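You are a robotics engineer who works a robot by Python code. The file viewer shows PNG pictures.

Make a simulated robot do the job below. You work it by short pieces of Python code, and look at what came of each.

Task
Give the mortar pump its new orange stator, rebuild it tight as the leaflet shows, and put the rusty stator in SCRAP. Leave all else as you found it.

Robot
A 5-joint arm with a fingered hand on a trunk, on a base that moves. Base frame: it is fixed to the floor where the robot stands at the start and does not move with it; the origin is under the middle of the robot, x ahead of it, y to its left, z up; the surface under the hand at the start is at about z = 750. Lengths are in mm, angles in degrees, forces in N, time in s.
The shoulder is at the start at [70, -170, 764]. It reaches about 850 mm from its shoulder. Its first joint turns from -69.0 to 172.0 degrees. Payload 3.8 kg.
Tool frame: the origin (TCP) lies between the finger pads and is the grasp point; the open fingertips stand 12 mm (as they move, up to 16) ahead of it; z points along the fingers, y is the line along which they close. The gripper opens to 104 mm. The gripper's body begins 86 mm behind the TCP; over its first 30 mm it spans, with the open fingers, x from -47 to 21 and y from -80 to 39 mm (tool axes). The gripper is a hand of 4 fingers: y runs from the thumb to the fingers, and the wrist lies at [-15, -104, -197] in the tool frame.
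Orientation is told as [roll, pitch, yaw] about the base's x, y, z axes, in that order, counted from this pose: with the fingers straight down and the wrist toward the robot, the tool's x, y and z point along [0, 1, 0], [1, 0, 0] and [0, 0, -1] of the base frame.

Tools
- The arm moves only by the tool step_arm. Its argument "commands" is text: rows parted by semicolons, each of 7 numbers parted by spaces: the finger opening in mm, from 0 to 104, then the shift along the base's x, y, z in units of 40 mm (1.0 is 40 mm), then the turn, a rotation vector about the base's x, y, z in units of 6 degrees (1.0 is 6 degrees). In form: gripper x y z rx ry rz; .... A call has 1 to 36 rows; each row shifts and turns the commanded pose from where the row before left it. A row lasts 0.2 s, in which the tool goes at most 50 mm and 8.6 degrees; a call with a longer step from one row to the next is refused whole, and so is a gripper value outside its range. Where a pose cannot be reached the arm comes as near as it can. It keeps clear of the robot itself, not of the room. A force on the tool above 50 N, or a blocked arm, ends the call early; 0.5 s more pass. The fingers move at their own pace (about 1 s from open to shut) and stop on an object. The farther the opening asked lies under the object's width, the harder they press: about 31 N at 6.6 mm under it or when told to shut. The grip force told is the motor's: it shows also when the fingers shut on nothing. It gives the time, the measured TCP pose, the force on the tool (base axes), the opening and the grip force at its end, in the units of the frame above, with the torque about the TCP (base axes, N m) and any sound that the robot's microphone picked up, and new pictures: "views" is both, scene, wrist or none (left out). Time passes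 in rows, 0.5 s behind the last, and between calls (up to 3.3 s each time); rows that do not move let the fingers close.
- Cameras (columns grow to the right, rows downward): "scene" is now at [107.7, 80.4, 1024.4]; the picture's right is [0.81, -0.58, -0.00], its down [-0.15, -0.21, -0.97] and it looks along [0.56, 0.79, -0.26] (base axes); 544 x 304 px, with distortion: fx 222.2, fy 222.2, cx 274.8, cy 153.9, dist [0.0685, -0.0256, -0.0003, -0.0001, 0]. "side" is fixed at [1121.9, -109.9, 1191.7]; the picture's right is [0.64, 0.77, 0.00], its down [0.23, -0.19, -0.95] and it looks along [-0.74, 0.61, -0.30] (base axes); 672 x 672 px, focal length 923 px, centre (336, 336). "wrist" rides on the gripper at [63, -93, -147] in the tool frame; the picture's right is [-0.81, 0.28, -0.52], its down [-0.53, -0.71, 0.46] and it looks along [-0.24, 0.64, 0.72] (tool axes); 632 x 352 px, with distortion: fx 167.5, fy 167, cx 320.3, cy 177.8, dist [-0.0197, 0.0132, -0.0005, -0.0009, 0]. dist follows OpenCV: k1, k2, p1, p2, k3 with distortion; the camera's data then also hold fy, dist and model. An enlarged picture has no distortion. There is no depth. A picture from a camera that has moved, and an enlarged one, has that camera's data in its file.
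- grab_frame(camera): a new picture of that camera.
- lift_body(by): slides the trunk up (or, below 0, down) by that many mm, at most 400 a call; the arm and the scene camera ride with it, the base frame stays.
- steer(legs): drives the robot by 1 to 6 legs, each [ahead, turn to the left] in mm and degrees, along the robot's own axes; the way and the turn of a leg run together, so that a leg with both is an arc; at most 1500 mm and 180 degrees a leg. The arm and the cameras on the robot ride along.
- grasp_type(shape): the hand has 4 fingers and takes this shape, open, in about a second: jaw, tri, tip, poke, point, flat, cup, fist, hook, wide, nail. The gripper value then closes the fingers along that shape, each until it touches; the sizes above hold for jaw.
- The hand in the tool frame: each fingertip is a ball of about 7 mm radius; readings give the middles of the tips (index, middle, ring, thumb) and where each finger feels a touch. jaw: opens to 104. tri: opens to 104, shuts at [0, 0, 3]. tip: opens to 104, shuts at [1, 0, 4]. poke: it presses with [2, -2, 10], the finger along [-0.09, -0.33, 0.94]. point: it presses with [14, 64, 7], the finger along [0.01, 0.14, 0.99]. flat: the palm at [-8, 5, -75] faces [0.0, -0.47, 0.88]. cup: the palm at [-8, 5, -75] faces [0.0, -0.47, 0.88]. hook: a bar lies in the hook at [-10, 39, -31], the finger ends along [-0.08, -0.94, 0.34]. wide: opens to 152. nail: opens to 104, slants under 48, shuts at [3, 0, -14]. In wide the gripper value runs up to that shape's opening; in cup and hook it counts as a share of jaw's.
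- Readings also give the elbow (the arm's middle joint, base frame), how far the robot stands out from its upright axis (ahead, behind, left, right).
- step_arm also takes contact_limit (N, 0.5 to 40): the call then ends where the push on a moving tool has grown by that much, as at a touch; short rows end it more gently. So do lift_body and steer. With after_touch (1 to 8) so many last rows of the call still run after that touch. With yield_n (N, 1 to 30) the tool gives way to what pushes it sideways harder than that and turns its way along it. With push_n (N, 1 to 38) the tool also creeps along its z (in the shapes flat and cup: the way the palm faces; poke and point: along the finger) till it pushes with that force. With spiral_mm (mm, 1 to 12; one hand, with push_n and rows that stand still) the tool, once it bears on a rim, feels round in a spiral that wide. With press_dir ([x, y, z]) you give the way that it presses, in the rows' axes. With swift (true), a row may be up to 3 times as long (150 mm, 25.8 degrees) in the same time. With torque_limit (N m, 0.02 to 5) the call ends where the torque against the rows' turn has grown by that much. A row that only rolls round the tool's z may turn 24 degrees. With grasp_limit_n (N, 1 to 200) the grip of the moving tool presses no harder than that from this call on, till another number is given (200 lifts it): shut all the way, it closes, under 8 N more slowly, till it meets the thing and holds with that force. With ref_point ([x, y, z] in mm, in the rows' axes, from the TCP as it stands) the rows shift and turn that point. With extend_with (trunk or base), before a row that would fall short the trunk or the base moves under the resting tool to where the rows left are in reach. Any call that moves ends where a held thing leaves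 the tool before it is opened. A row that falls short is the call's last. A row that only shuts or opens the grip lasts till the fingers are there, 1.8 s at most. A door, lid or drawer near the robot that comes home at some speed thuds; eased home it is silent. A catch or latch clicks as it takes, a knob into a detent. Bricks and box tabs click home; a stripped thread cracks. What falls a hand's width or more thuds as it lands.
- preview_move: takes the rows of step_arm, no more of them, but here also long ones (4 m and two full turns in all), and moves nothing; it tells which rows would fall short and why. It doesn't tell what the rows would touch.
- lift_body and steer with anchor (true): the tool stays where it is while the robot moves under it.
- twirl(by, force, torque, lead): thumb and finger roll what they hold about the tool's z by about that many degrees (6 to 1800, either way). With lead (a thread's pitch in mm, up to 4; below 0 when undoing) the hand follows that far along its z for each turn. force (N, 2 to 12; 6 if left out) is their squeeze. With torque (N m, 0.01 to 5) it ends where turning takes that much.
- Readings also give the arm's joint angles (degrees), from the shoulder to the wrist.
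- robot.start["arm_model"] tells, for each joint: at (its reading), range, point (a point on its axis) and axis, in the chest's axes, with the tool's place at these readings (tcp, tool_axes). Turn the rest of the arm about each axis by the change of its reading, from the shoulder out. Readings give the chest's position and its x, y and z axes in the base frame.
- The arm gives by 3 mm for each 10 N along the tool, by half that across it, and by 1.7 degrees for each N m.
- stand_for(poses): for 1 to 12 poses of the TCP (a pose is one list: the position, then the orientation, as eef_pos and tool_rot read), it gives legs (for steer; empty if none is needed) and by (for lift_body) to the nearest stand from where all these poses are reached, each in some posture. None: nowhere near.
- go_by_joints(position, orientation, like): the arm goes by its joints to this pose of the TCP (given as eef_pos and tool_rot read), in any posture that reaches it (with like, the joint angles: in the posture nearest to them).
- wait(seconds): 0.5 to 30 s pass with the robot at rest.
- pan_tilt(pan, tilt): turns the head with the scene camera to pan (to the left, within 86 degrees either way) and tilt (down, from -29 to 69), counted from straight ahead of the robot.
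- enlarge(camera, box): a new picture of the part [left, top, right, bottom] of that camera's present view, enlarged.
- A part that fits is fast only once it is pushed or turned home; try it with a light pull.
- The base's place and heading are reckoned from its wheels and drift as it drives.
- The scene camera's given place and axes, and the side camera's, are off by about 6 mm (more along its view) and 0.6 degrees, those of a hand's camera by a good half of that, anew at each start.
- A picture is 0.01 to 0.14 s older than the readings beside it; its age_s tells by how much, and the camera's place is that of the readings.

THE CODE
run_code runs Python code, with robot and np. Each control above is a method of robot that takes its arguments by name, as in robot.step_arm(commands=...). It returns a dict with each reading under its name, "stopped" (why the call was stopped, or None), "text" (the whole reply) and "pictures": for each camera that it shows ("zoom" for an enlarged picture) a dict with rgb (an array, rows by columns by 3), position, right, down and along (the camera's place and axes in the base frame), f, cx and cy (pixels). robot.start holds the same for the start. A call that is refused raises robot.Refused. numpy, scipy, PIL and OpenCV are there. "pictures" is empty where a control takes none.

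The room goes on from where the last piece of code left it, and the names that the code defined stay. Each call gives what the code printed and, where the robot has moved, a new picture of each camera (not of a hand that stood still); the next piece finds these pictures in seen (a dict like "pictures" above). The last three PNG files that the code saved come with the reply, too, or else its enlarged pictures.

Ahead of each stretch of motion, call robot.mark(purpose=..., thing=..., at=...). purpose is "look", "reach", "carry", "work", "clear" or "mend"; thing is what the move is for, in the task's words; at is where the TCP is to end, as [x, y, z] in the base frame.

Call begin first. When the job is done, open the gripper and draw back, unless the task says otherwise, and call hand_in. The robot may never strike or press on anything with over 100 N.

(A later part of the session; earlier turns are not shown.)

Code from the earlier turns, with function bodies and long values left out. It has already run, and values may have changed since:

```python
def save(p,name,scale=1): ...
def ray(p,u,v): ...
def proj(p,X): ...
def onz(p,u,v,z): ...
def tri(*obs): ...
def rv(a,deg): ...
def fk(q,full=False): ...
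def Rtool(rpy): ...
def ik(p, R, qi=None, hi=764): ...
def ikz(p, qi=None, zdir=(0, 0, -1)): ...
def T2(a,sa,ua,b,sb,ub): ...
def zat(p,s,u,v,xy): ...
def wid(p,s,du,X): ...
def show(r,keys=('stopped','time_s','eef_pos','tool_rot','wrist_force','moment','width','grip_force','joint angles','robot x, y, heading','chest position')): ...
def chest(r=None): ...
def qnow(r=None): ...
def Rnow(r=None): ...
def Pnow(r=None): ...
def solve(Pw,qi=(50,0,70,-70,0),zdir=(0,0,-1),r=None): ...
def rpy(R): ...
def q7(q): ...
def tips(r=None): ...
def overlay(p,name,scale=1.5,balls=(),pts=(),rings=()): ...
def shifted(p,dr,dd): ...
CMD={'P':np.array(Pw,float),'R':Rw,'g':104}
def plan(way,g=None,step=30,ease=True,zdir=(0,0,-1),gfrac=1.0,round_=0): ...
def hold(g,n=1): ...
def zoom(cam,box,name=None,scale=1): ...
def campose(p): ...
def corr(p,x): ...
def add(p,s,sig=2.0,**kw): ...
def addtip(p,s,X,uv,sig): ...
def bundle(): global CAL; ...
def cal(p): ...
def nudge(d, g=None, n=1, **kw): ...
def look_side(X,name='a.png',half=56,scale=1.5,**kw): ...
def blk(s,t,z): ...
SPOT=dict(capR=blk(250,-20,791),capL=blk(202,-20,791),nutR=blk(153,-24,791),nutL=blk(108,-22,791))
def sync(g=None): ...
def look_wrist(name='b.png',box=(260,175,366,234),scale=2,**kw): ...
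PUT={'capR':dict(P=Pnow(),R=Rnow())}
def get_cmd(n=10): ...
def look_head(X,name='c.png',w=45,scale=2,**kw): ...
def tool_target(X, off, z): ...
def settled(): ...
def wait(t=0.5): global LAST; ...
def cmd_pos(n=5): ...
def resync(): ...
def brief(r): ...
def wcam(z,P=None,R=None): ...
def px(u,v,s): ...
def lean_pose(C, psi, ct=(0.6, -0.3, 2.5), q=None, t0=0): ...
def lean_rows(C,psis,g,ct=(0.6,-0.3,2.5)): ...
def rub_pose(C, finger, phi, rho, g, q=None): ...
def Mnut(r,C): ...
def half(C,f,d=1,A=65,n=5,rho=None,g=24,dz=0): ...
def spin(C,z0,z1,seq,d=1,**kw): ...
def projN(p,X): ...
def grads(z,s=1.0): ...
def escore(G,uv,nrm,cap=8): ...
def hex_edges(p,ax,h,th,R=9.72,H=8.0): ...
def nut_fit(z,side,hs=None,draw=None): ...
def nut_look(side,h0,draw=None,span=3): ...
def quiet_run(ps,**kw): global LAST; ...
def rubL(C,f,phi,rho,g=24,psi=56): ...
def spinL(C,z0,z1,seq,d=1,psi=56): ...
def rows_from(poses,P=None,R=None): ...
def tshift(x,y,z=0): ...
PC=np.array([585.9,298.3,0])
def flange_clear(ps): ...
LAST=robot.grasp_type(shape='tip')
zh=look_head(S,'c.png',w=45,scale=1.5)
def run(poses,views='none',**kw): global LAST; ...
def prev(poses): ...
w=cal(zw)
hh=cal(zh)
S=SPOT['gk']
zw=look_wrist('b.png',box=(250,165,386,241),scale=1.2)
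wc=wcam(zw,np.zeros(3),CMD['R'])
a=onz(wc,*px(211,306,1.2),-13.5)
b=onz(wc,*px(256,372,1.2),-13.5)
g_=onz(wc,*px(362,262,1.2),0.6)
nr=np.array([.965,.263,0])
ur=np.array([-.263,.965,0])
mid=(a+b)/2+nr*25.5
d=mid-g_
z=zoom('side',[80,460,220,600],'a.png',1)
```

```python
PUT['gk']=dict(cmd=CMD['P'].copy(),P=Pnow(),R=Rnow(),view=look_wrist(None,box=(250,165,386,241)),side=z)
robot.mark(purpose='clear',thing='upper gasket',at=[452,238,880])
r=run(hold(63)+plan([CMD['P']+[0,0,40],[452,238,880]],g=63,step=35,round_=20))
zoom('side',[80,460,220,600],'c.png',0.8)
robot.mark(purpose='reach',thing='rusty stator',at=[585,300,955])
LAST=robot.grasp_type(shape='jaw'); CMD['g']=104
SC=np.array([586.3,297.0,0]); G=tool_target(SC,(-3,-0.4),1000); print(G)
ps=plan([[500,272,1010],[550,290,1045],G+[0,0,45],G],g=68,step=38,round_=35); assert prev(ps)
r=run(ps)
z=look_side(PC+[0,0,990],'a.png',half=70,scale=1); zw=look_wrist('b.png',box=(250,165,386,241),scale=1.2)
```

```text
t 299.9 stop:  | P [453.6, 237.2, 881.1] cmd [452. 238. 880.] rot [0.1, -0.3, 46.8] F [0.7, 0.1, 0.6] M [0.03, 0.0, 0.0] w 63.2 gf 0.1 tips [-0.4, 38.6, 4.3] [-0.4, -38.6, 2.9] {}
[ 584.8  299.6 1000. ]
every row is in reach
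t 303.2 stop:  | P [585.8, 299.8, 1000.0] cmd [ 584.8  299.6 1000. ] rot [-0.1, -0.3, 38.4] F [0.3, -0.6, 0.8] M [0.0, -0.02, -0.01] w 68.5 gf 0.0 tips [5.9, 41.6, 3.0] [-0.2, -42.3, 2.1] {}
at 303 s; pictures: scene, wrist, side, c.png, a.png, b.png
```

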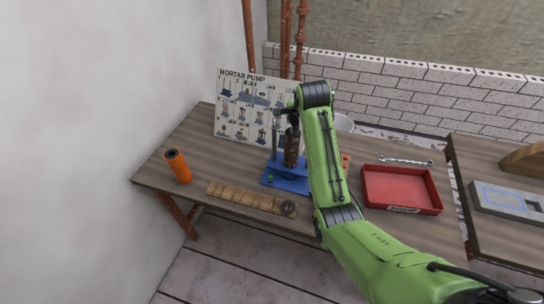

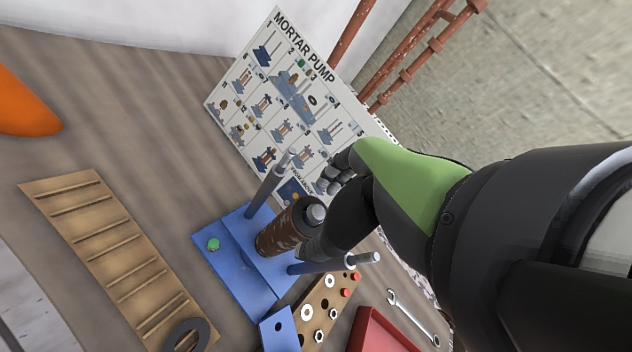

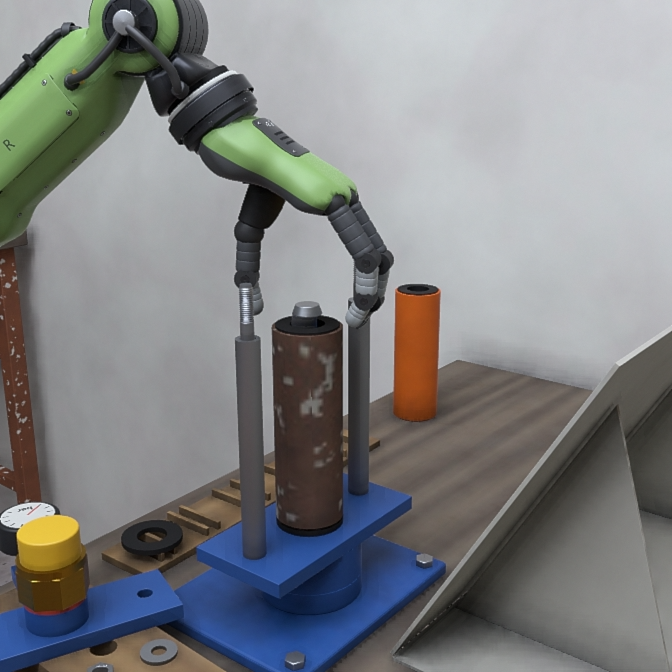

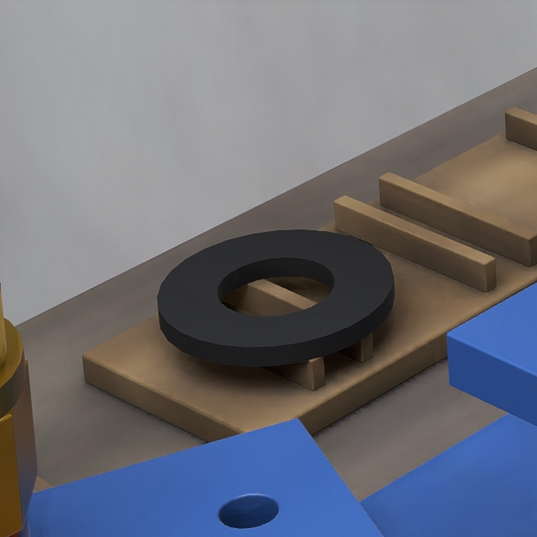

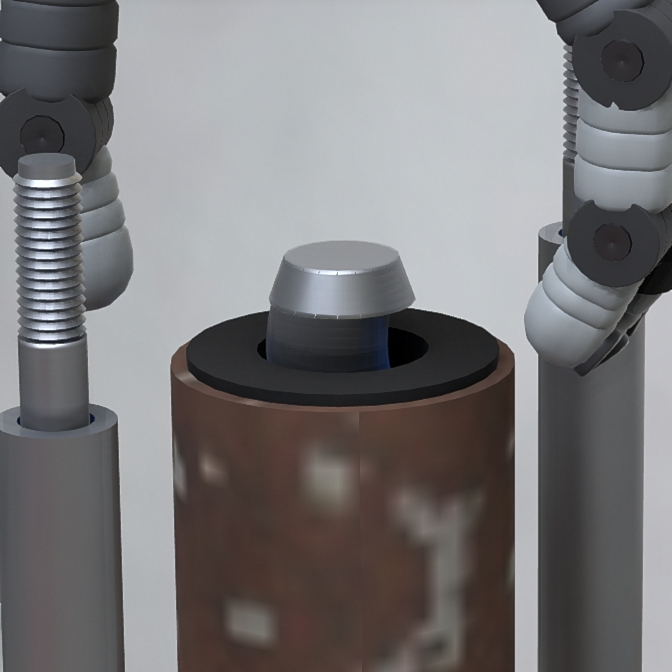

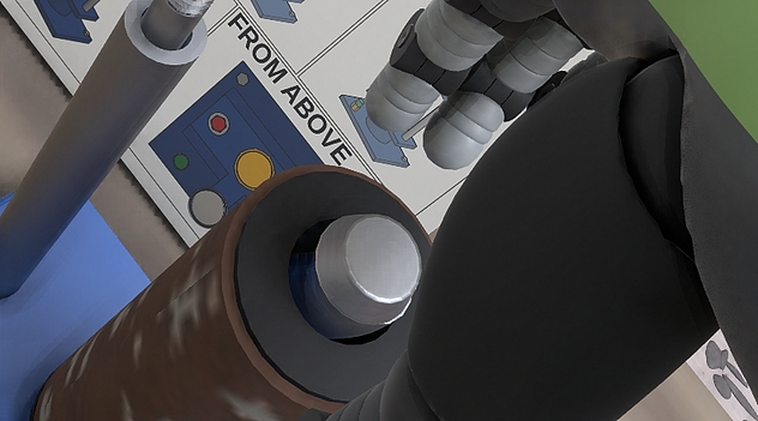

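```python
Xt=onz(wcam(zw),*px(382,258,1.2),-2); print(Xt)
r=run(nudge(tshift(Xt[0]+3,Xt[1]+0.4,-38),g=66,n=3))
r=run(hold(0),grasp_limit_n=31); print(r['fingertips'])
GS={'cmd':CMD['P'].copy(),'wrist':look_wrist(None,box=(250,165,386,241))}
robot.mark(purpose='work',thing='rusty stator',at=[585,300,1175])
r=run(nudge([0,0,12],n=4),contact_limit=28); print(r['fingertips'])
z=zoom('side',[180,270,450,570],'a.png',1.3)
```

```text
[-1.9  0.7 -2. ]
t 304.9 stop:  | P [584.4, 302.1, 963.5] cmd [585.  301.2 962. ] rot [0.1, -0.2, 38.6] F [0.6, 0.1, -0.1] M [-0.01, -0.02, 0.0] w 66.5 gf 0.1 tips [6.8, 40.1, 4.4] [-0.2, -41.1, 2.9] {}
t 306.6 stop:  | P [583.9, 301.9, 963.2] cmd [585.  301.2 962. ] rot [0.1, -0.2, 38.6] F [-1.1, 0.6, -0.7] M [0.02, 0.05, -0.02] w 39.7 gf 31.0 tips [6.4, 27.8, 3.7] [1.0, -30.3, 2.5] {'mean force': [-0.21, -0.04, -0.03], 'touch': [[5.2, 24.3, 4.4], [-10.8, 25.8, 3.8], None, [-0.1, -26.4, 2.9]]}
[[6.4, 27.8, 3.7], [-11.7, 30.0, 4.3], [-26.9, 22.7, -0.5], [1.0, -30.3, 2.5]]
t 307.9 stop:  | P [585.4, 301.8, 972.5] cmd [585.  301.2 974. ] rot [0.2, 0.0, 38.6] F [-0.1, -0.9, -8.8] M [-0.01, 0.0, -0.01] w 37.7 gf 30.8 tips [6.4, 27.8, 3.7] [0.2, -31.7, 3.2] {'touch': [[4.2, 23.5, 4.2], [-9.5, 24.5, 3.9], [-24.3, 17.5, -0.6], [-1.3, -26.4, 2.7]]}
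[[6.4, 27.8, 3.7], [-10.5, 28.3, 3.8], [-28.0, 22.5, 1.7], [0.2, -31.7, 3.2]]
at 308 s; pictures: scene, wrist, side, a.png
```

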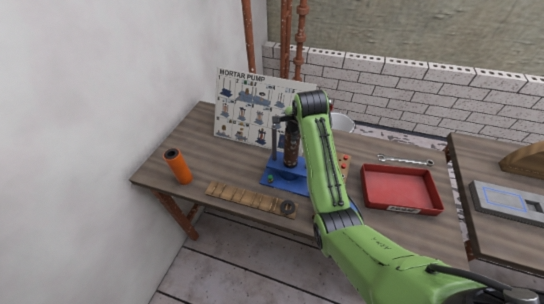

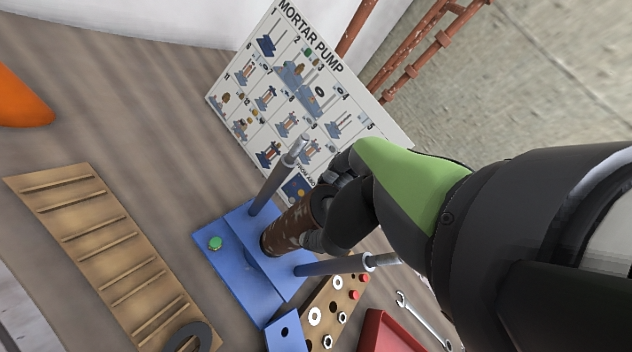

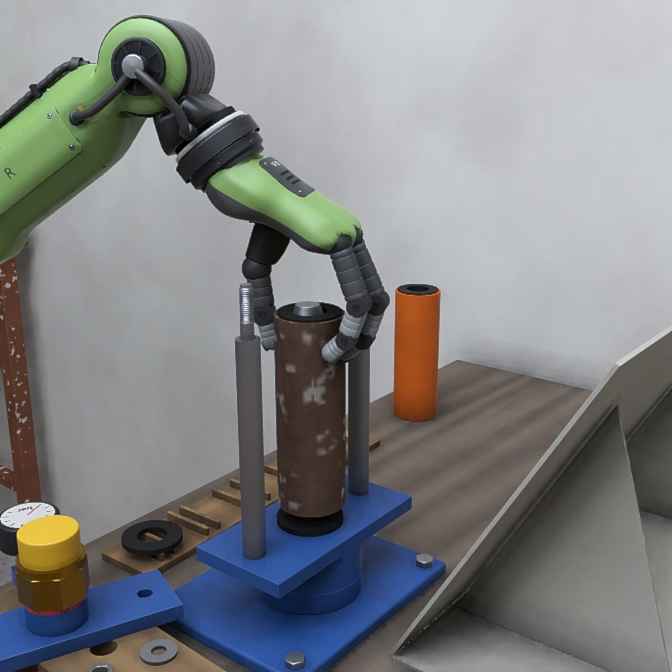

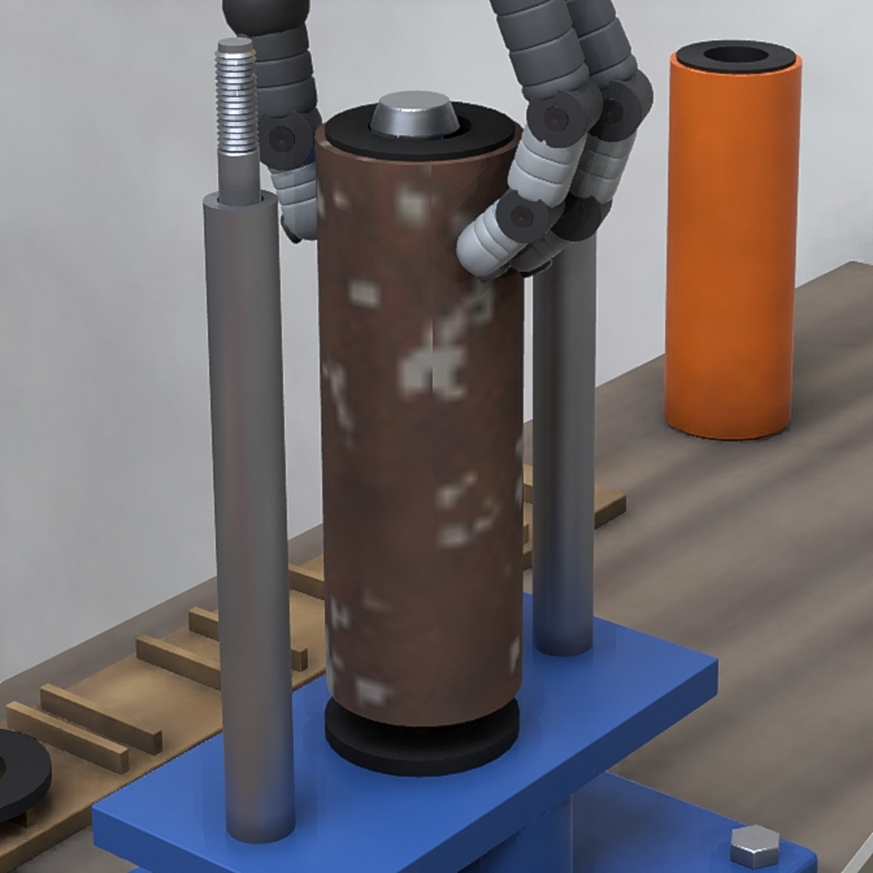

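```python
def lift(by,**kw):
    global LAST
    r=robot.lift_body(by=by,**kw); LAST=r; resync(); brief(r); print('chest',r['chest position']); return r
r=run(nudge(tshift(0,-1.0,62),n=5),contact_limit=10)
assert not r['stopped']
r=lift(150,contact_limit=10)
z=zoom('side',[150,60,470,380],'a.png',1.2); zw=look_wrist('b.png',box=(230,160,386,250),scale=1.2)
GS['up']=dict(side=z,wrist=zw,cmd=CMD['P'].copy())
```

```text
t 311.5 stop:  | P [586.1, 301.9, 1035.3] cmd [ 584.2  300.6 1036. ] rot [0.0, -0.1, 38.3] F [0.1, -0.7, -8.2] M [0.02, 0.0, -0.02] w 36.9 gf 30.9 tips [6.4, 27.8, 3.7] [0.2, -31.7, 3.2] {'touch': [[4.1, 24.4, 3.1], [-10.8, 24.9, 4.0], [-23.8, 16.8, -0.1], [-0.8, -26.1, 3.3]]}
t 321.6 stop:  | P [586.6, 301.2, 1184.5] cmd [ 585.3  300.5 1185.6] rot [0.0, 0.0, 38.3] F [0.4, 0.2, -8.5] M [0.04, 0.0, -0.02] w 36.0 gf 31.1 tips [6.4, 27.8, 3.7] [0.6, -31.2, 2.9] {'touch': [[5.5, 24.5, 3.9], [-10.3, 25.4, 3.9], [-23.7, 15.1, -0.2], [0.2, -27.4, 3.1]]}
chest [1.6, 0.6, 1449.7]
at 322 s; pictures: scene, wrist, side, a.png, b.png
```

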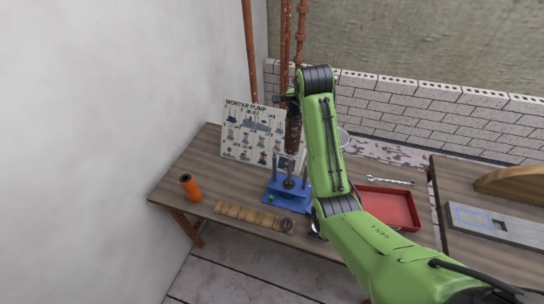

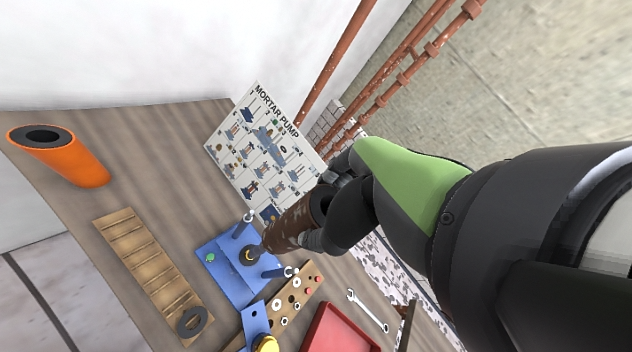

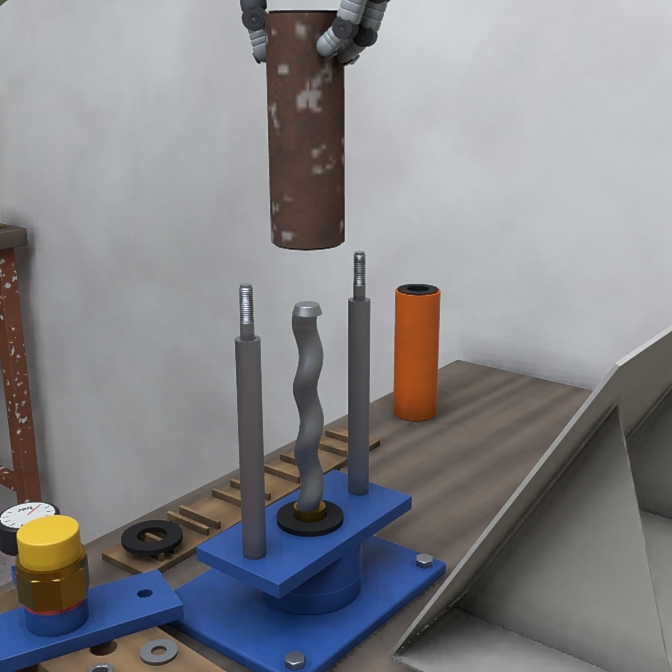

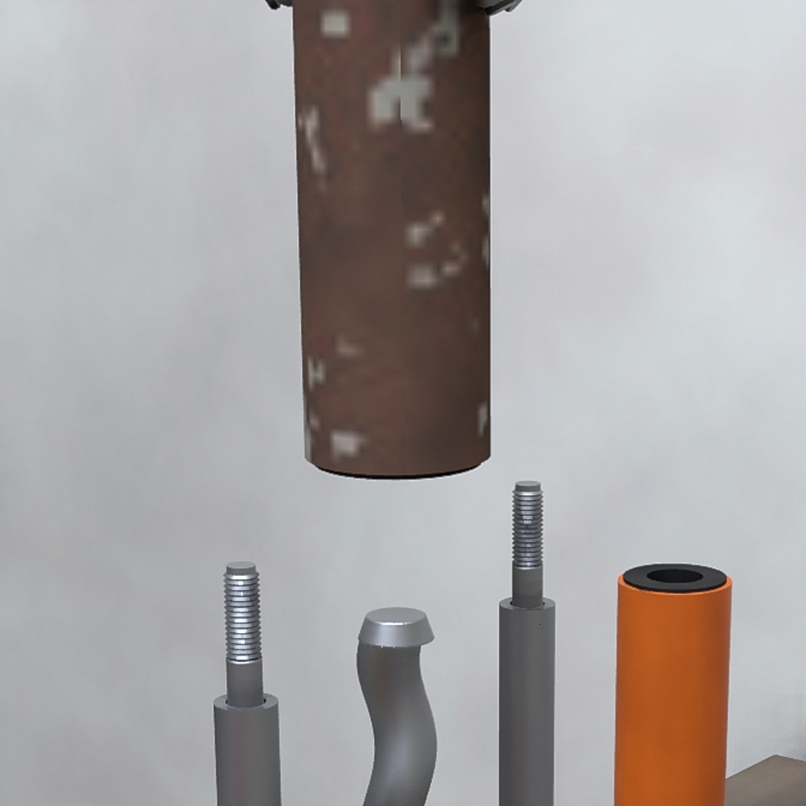

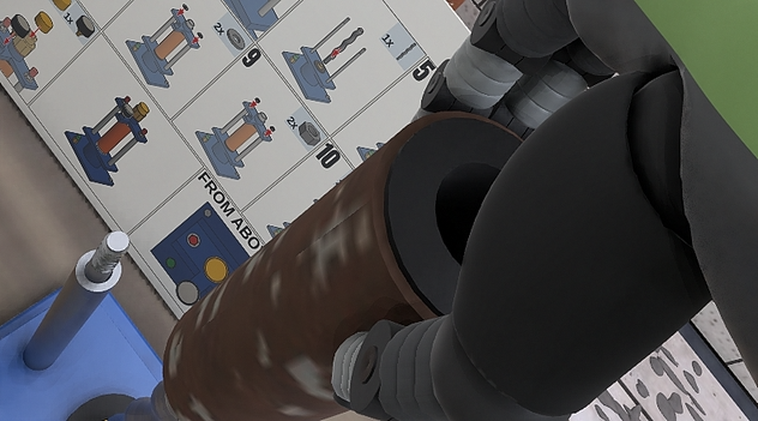

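```python
import inspect
a=robot.grab_frame(camera='scene')['pictures']['scene']; a['cam']='scene'
b=robot.grab_frame(camera='side')['pictures']['side']; b['cam']='side'
print(CAL)
save(a,'a.png',2); save(b,'b.png',1.5)
for X in [(584,-8,800),(735,53,800),(688,-231,800),(715,-88,753),(670,-60,753)]:
    print(X,proj(cal(a),X),proj(cal(b),X))
```

```text
{'wrist': array([ 4.7, -4.7,  0.5, -0.2,  0.2,  0.6]), 'scene': array([-0.9,  0.1,  6.5, -0. , -0.1,  0.4]), 'side': array([-0.4, -3.7, 15.1, -0.4, -0.2,  0. ])}
(584, -8, 800) [357.3 222.2] [-90.7 711. ]
(735, 53, 800) [354.1 186.7] [113.8 813.5]
(688, -231, 800) [424.9 229.5] [-626.  1114.1]
(715, -88, 753) [382.6 210.8] [-174.4 1018.8]
(670, -60, 753) [372.9 216.1] [-134.5  917.2]
at 322 s; pictures: a.png, b.png
```

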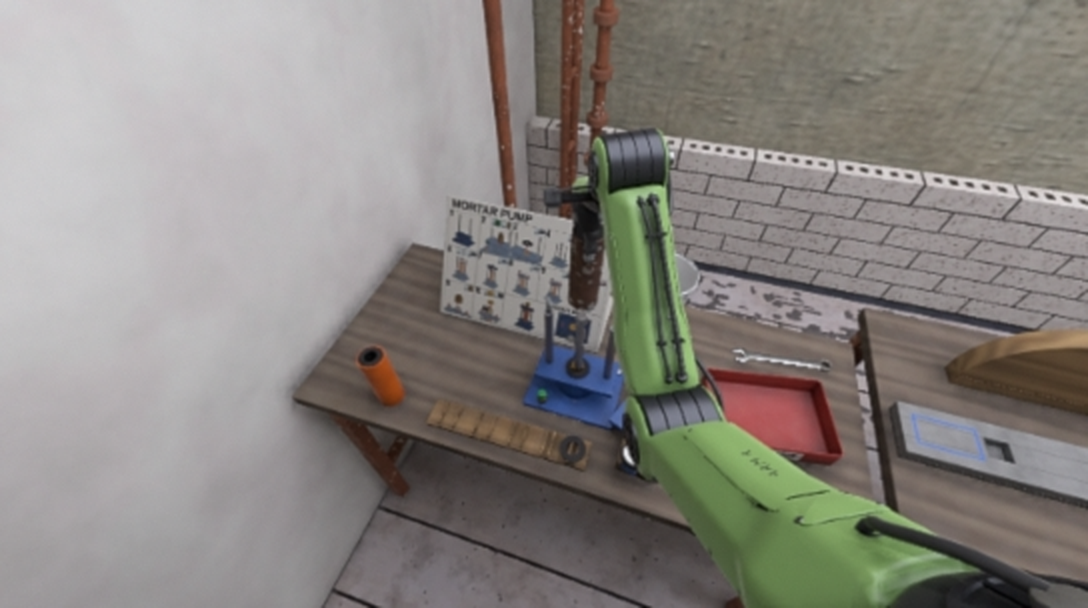

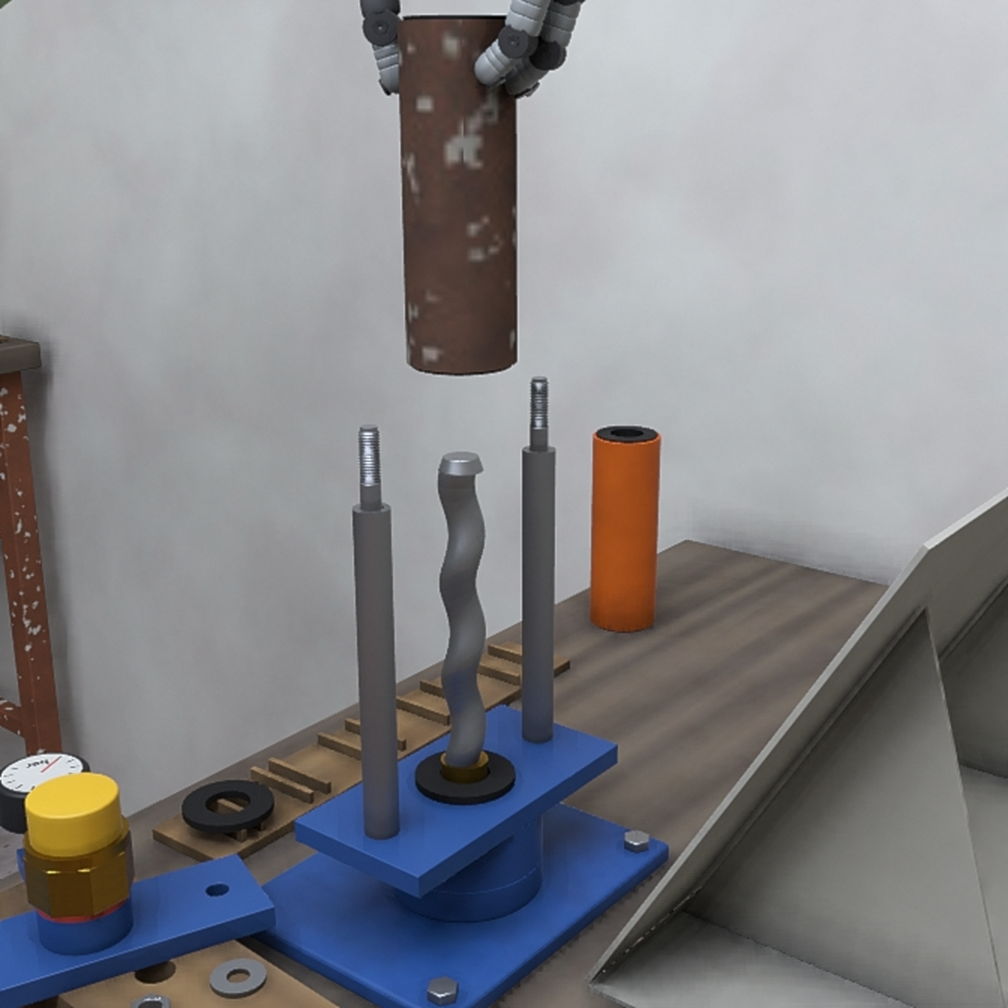

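```python
z=zoom('scene',[340,165,440,240]); 
overlay(cal(z),'a.png',1.5,pts=[(584,-8,800),(735,53,800),(688,-231,800)],rings=[((715,-88,753),26),((690,-70,753),26)])
print(z['rgb'].shape)
for P in [(690,-70,1100),(690,-70,1000),(690,-70,950),(690,-70,890),(715,-88,890),(670,-60,890),(650,100,1185),(700,0,1150)]:
    print(P,solve(P,qnow())[0],solve(P,qnow())[2])
print(robot.start['arm_model'])
```

```text
(307, 544, 3)
(690, -70, 1100) [  22.1   40.5   87.4 -114.1   88.3] 0.00020549992958710057
(690, -70, 1000) [ 12.1  37.5  82.1 -91.   81.8] 0.00020549992954085273
(690, -70, 950) [  8.4  36.   77.  -76.3  75. ] 0.00020549992962303927
(690, -70, 890) [  7.3  33.5  66.4 -57.6  65.3] 0.0002054999296038309
(715, -88, 890) [ 12.4  34.3  57.6 -55.5  66. ] 0.00020549992960409137
(670, -60, 890) [  3.5  33.   72.3 -58.5  64.6] 0.0002054999296029405
(650, 100, 1185) [  29.4   27.5  107.3 -110.5   42. ] 0.00020549992955249928
(700, 0, 1150) [  26.7   37.5   95.1 -109.6   64.7] 0.00020549992959199408
{'at': [126.98, -14.71, 0.0, 18.06, 0.0, -108.05, 14.72], 'range': [[-66.0, 170.0], [-23.0, 147.0], [0.0, 0.0], [2.0, 144.0], [0.0, 0.0], [-115.0, 115.0], [-172.0, 172.0]], 'point': [[70.0, -100.4, 0.1], [70.0, -169.5, 0.1], [148.7, -143.7, 59.3], [314.5, -83.3, 221.3], [388.2, -59.0, 276.8], [493.8, -12.5, 431.2], [526.9, -12.5, 387.3]], 'axis': [[0.0, -1.0, 0.0001], [0.6016, -0.0001, -0.7988], [0.0, 0.0, 0.0], [0.2029, -0.9672, 0.1529], [0.0, 0.0, 0.0], [0.2029, -0.9672, 0.1529], [0.6018, 0.0, -0.7987]], 'slides': [False, False, False, False, False, False, False], 'tcp': [598.3, 2.5, 233.9], 'tool_axes': [[0.0, 1.0, 0.0], [1.0, 0.0, 0.0], [0.0, 0.0, -1.0]]}
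at 322 s; pictures: a.png
```

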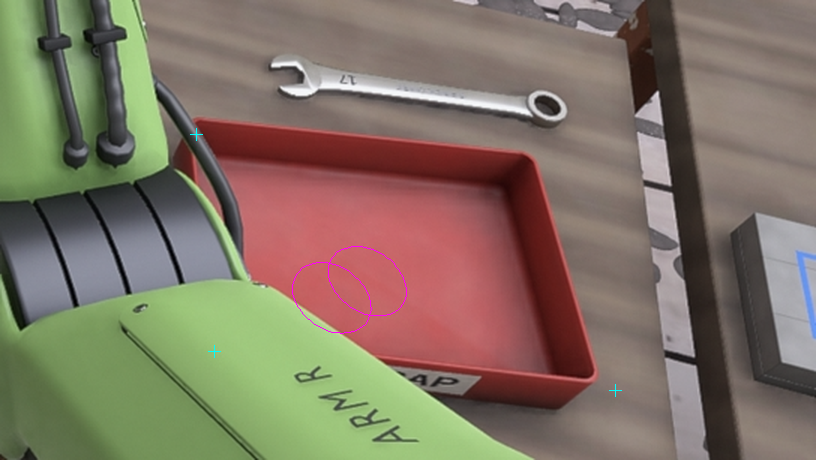

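```python
zc=cal(z)
for u,v in [(197,120),(533,153),(597,378)]:
    print([onz(zc,*px(u,v,1.5),zz) for zz in (790,800)])
for u,v in [(505,186),(552,372),(215,160)]:
    print('floor',onz(zc,*px(u,v,1.5),753))
z2=zoom('scene',[215,92,315,148],'a.png',2.5)
z3=zoom('scene',[215,122,315,178],'b.png',2.5)
```

```text
[array([754.6,  56.6, 790. ]), array([747.1,  56.9, 800. ])]
[array([ 849.9, -157.7,  790. ]), array([ 841.3, -154.9,  800. ])]
[array([ 697.1, -223.2,  790. ]), array([ 690.2, -219.6,  800. ])]
floor [ 842.1 -155.5  753. ]
floor [ 711.4 -209.9  753. ]
floor [755.3  33.1 753. ]
at 322 s; pictures: a.png, b.png
```

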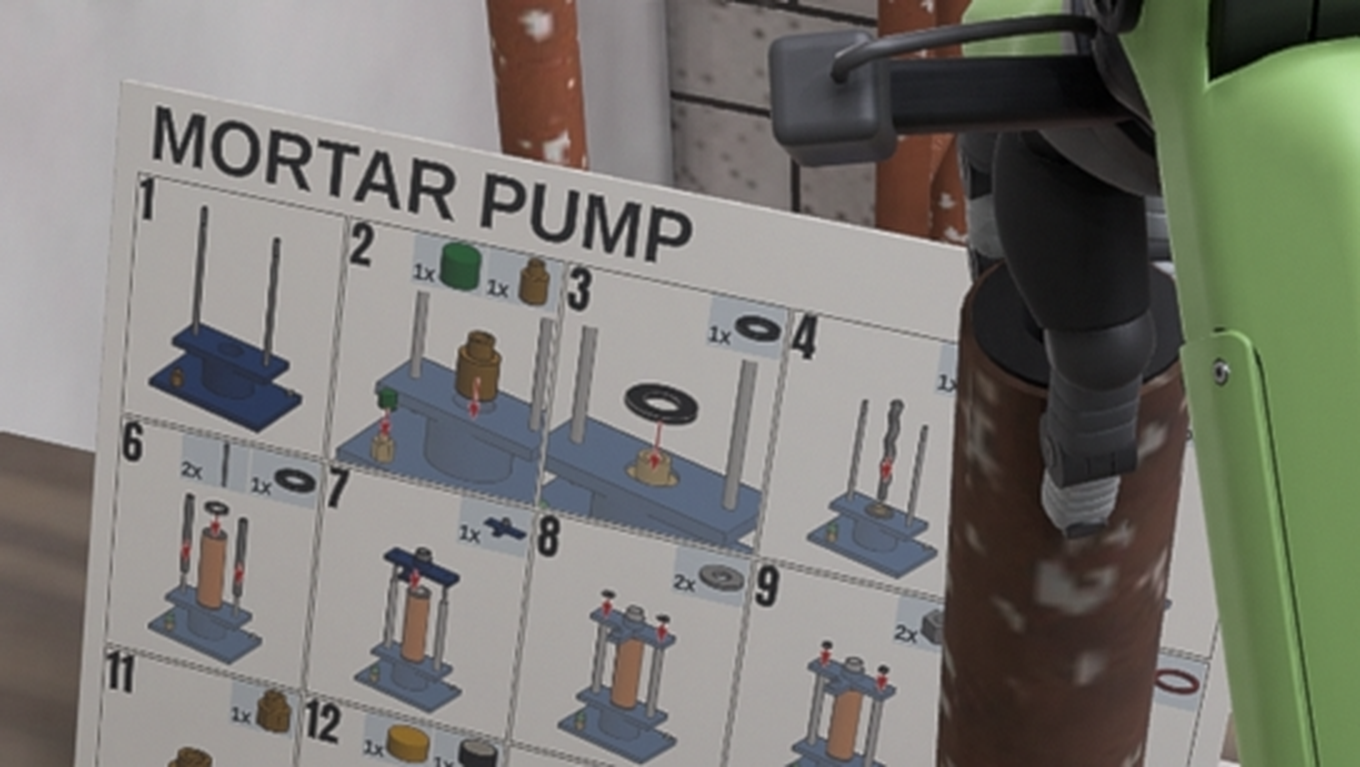

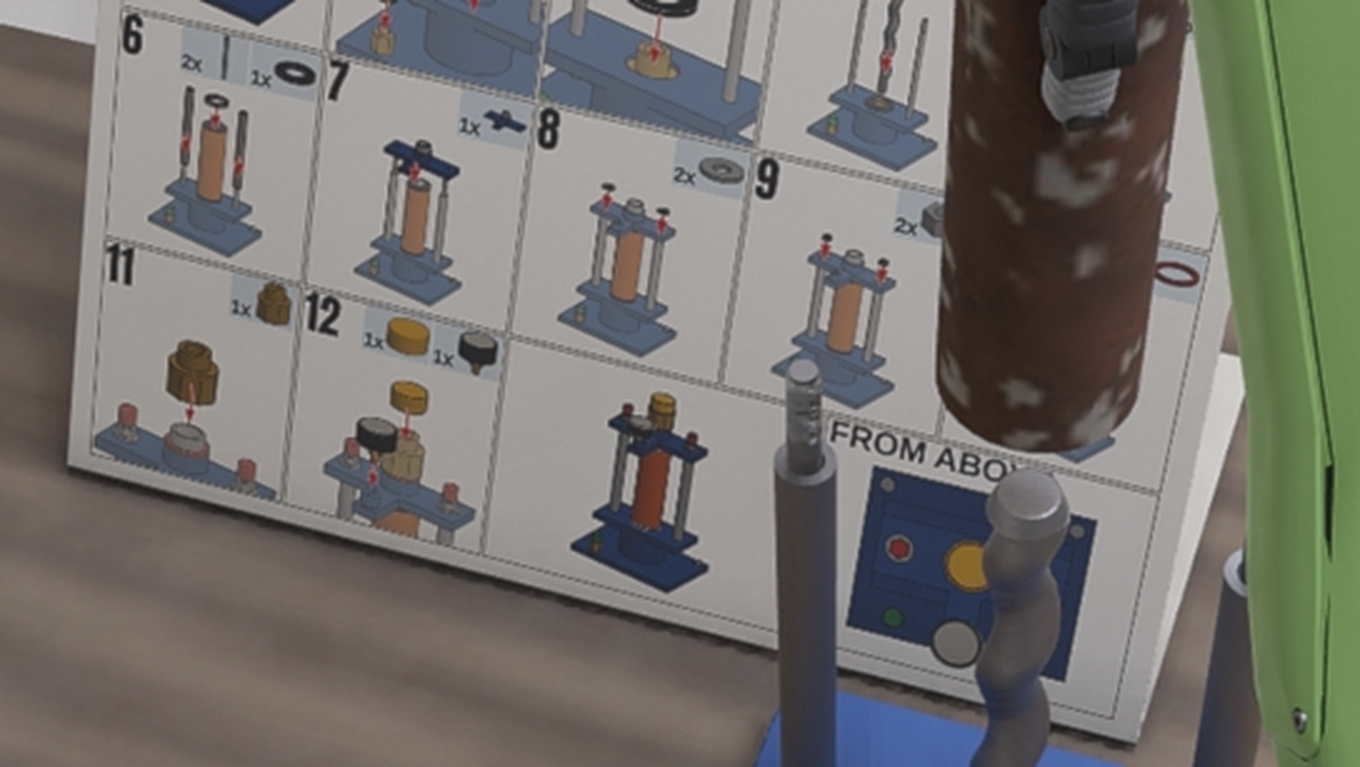

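```python
ps=plan([[622,165,1183],[690,0,1085],[708,-72,1010],[708,-72,906]],step=36,round_=60)
for p in ps: print(p[0],end=' ')
print()
if prev(ps):
    robot.mark(purpose='carry',thing='rusty stator',at=[708,-72,891])
    run(ps)
    z=zoom('scene',[330,150,450,240],'a.png',1.5)
    r=wait(0.5) if False else None
```

```text
[ 587.9  291.  1185.4] [ 590.8  280.1 1185.2] [ 594.5  266.6 1184.9] [ 599.1  249.4 1184.6] [ 605.   227.9 1184.2] [ 612.3  201.8 1182.7] [ 621.6  171.8 1177.1] [ 633.   139.5 1165.8] [ 646.   106.7 1148.4] [ 659.9   73.1 1128.4] [ 673.9   38.9 1108. ] [ 686.2    6.3 1085.5] [ 695.5  -22.8 1060.6] [ 701.8  -47.  1034.6] [ 705.7  -62.7 1007.2] [707.5 -69.9 981.1] [708.  -71.9 958.9] [708.  -72.  941.1] [708.  -72.  927.1] [708.  -72.  915.8] [708. -72. 906.] 
every row is in reach
t 327.1 stop:  | P [708.4, -72.0, 907.0] cmd [708. -72. 906.] rot [-0.2, 0.2, -25.2] F [0.1, 0.1, -8.5] M [0.04, -0.02, 0.0] w 36.0 gf 30.9 tips [5.4, 26.9, 4.2] [0.6, -31.1, 2.8] {'touch': [[5.5, 24.2, 3.4], [-10.3, 25.0, 4.7], [-24.3, 17.8, 0.2], [-0.5, -27.0, 3.4]]}
at 327 s; pictures: scene, wrist, side, a.png
```

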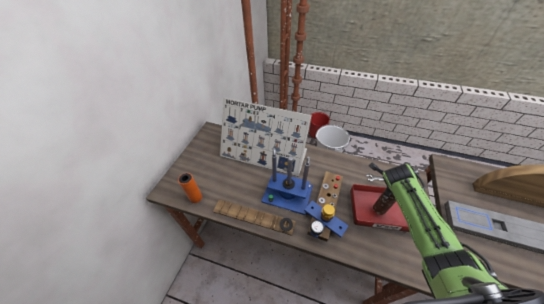

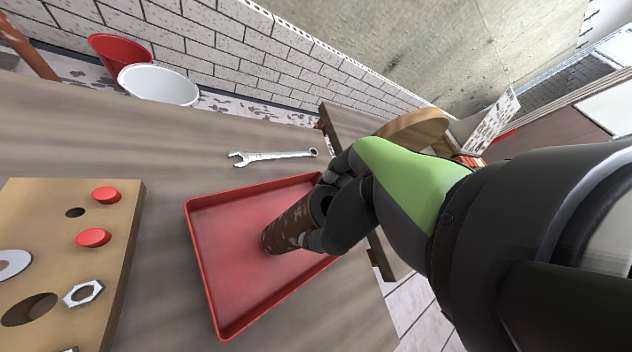

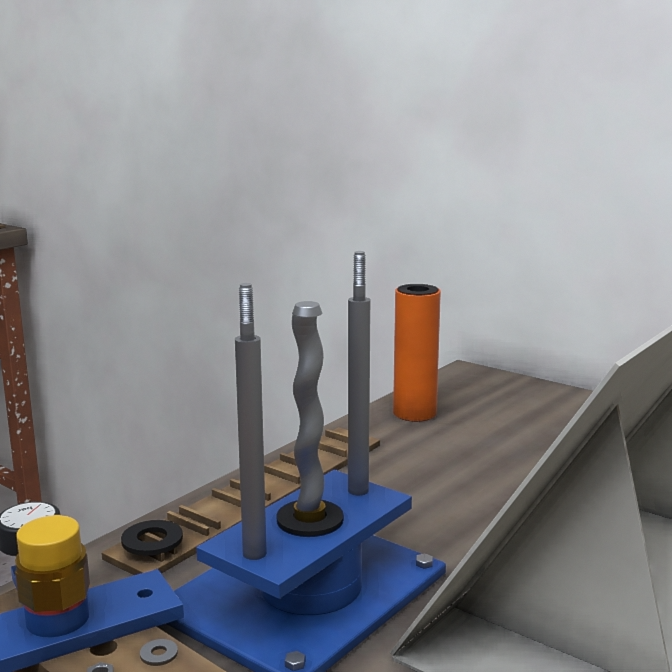

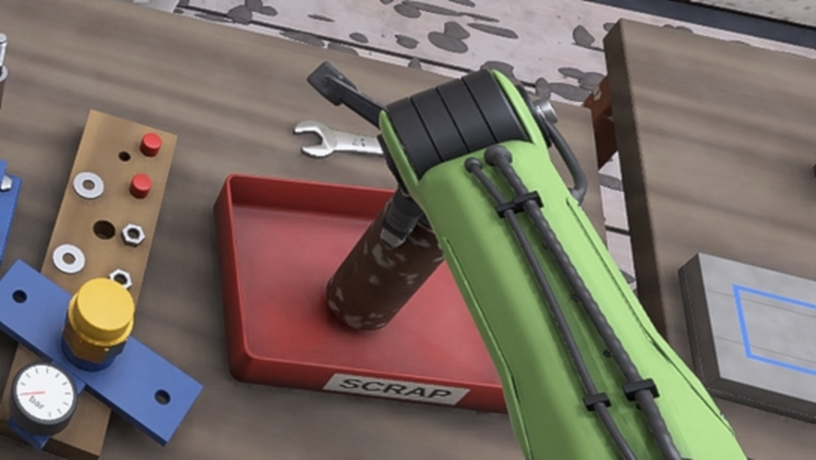

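```python
r=run(nudge([0,0,-24],n=6),contact_limit=7)
HEAD=robot.grab_frame(camera='scene')['pictures']['scene']; HEAD['cam']='scene'
REF={}
REF['read']=LAST
REF['pump']=zoom('scene',[250,140,340,215],'a.png',1.5)
REF['block']=zoom('scene',[280,165,370,245],'b.png',1.5)
REF['new']=zoom('scene',[160,165,220,210],'c.png',1.5)
REF['leaf']=zoom('scene',[215,92,315,180])
REF['leafR']=zoom('scene',[265,105,315,150])
```

```text
t 328.9 stop: stopped in row 6: the force on the tool changed by as much as was asked; the commanded pos | P [707.5, -70.8, 891.3] cmd [707.9 -72.  891.4] rot [0.1, 0.0, -22.0] F [0.3, 0.0, -5.5] M [0.03, -0.03, -0.03] w 36.0 gf 30.8 tips [5.4, 26.9, 4.2] [0.8, -31.2, 2.8] {'touch': [[4.9, 24.5, 4.0], [-10.4, 25.3, 4.3], [-24.3, 15.6, -0.5], [-0.1, -27.0, 2.5]]}
at 329 s; pictures: scene, wrist, side, a.png, b.png, c.png
```

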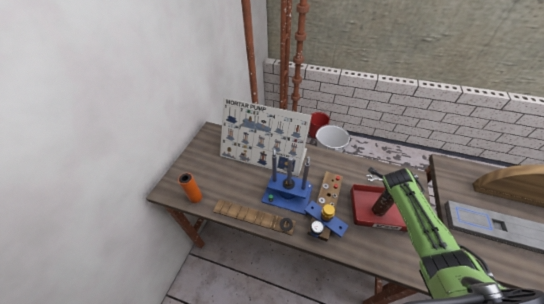

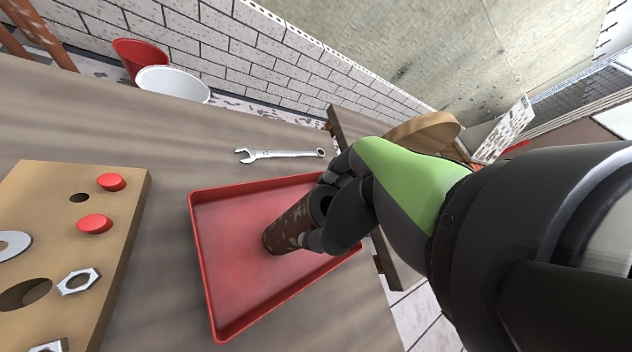

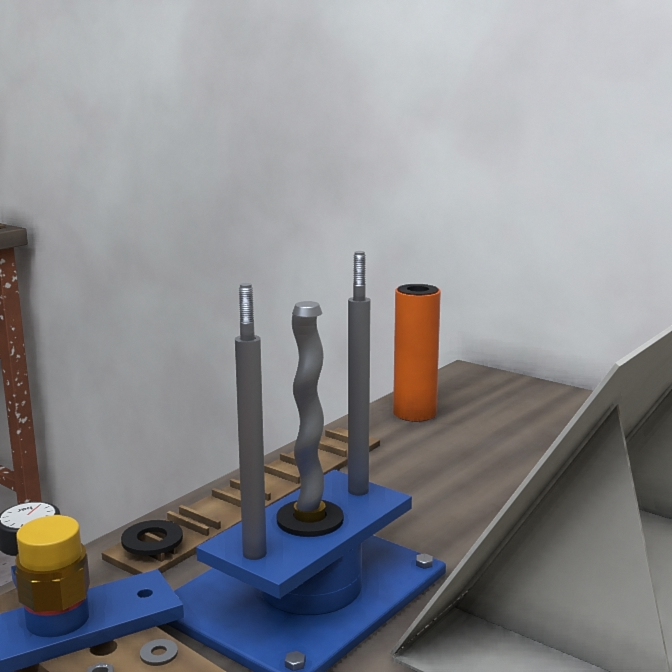

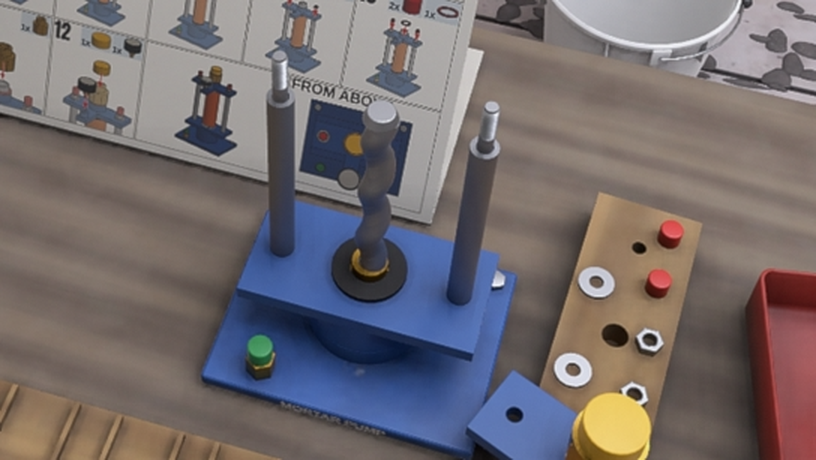

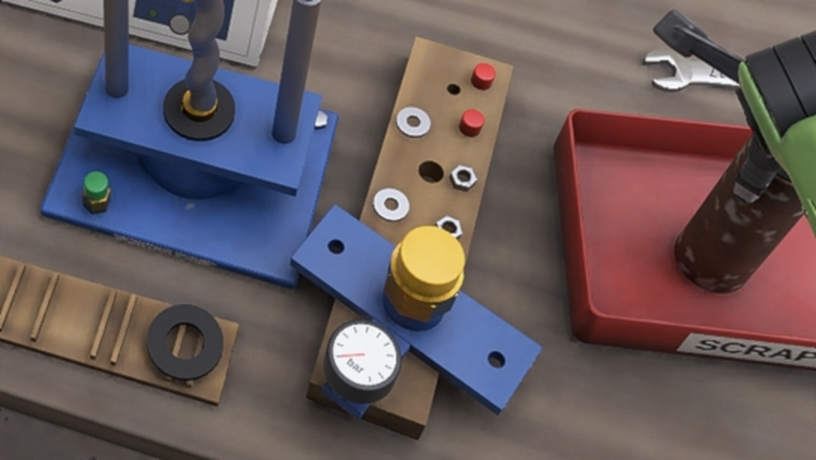

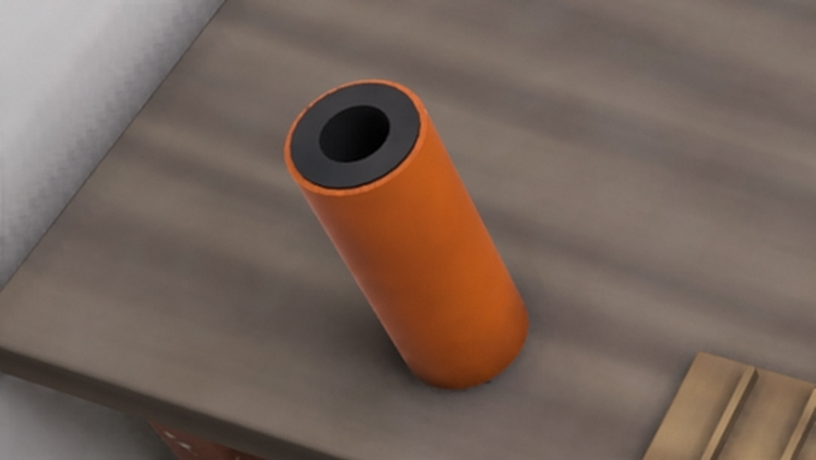

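```python
run(nudge([0,0,-1.0],n=1)+[])
robot.mark(purpose='clear',thing='rusty stator',at=[708,-72,960])
run(hold(58,1)+hold(85,1))
run(plan([[708,-72,965]],g=85,step=30))
zs=look_side([357,645,870],'a.png',half=80,scale=1.5)
zoom('scene',[330,150,450,240],'b.png',1.5)
```

```text
t 329.2 stop:  | P [707.3, -71.3, 891.3] cmd [707.9 -72.  890.4] rot [0.2, -0.2, -21.6] F [-0.6, 0.0, -5.2] M [0.02, 0.07, -0.02] w 36.0 gf 31.3 tips [5.4, 26.9, 4.2] [0.8, -31.2, 2.8] {'touch': [[5.2, 23.9, 4.4], [-10.3, 25.1, 3.9], [-23.7, 16.6, 0.5], [-0.5, -27.4, 3.1]]}
t 331.8 stop:  | P [709.1, -71.2, 889.5] cmd [707.9 -72.  890.4] rot [0.2, -0.1, -21.5] F [-0.3, -0.1, -0.1] M [0.0, 0.0, 0.01] w 85.6 gf 0.1 tips [5.4, 50.6, 4.0] [-0.7, -51.2, 2.7] {'mean force': [0.09, -0.01, -0.35]}
t 333.1 stop:  | P [707.6, -73.8, 965.0] cmd [708. -72. 965.] rot [-0.2, 0.0, -37.0] F [-1.0, 0.0, 0.0] M [0.04, 0.01, 0.0] w 85.6 gf 0.0 tips [5.4, 50.6, 4.0] [-0.7, -51.2, 2.7] {}
at 333 s; pictures: scene, wrist, side, a.png, b.png
```

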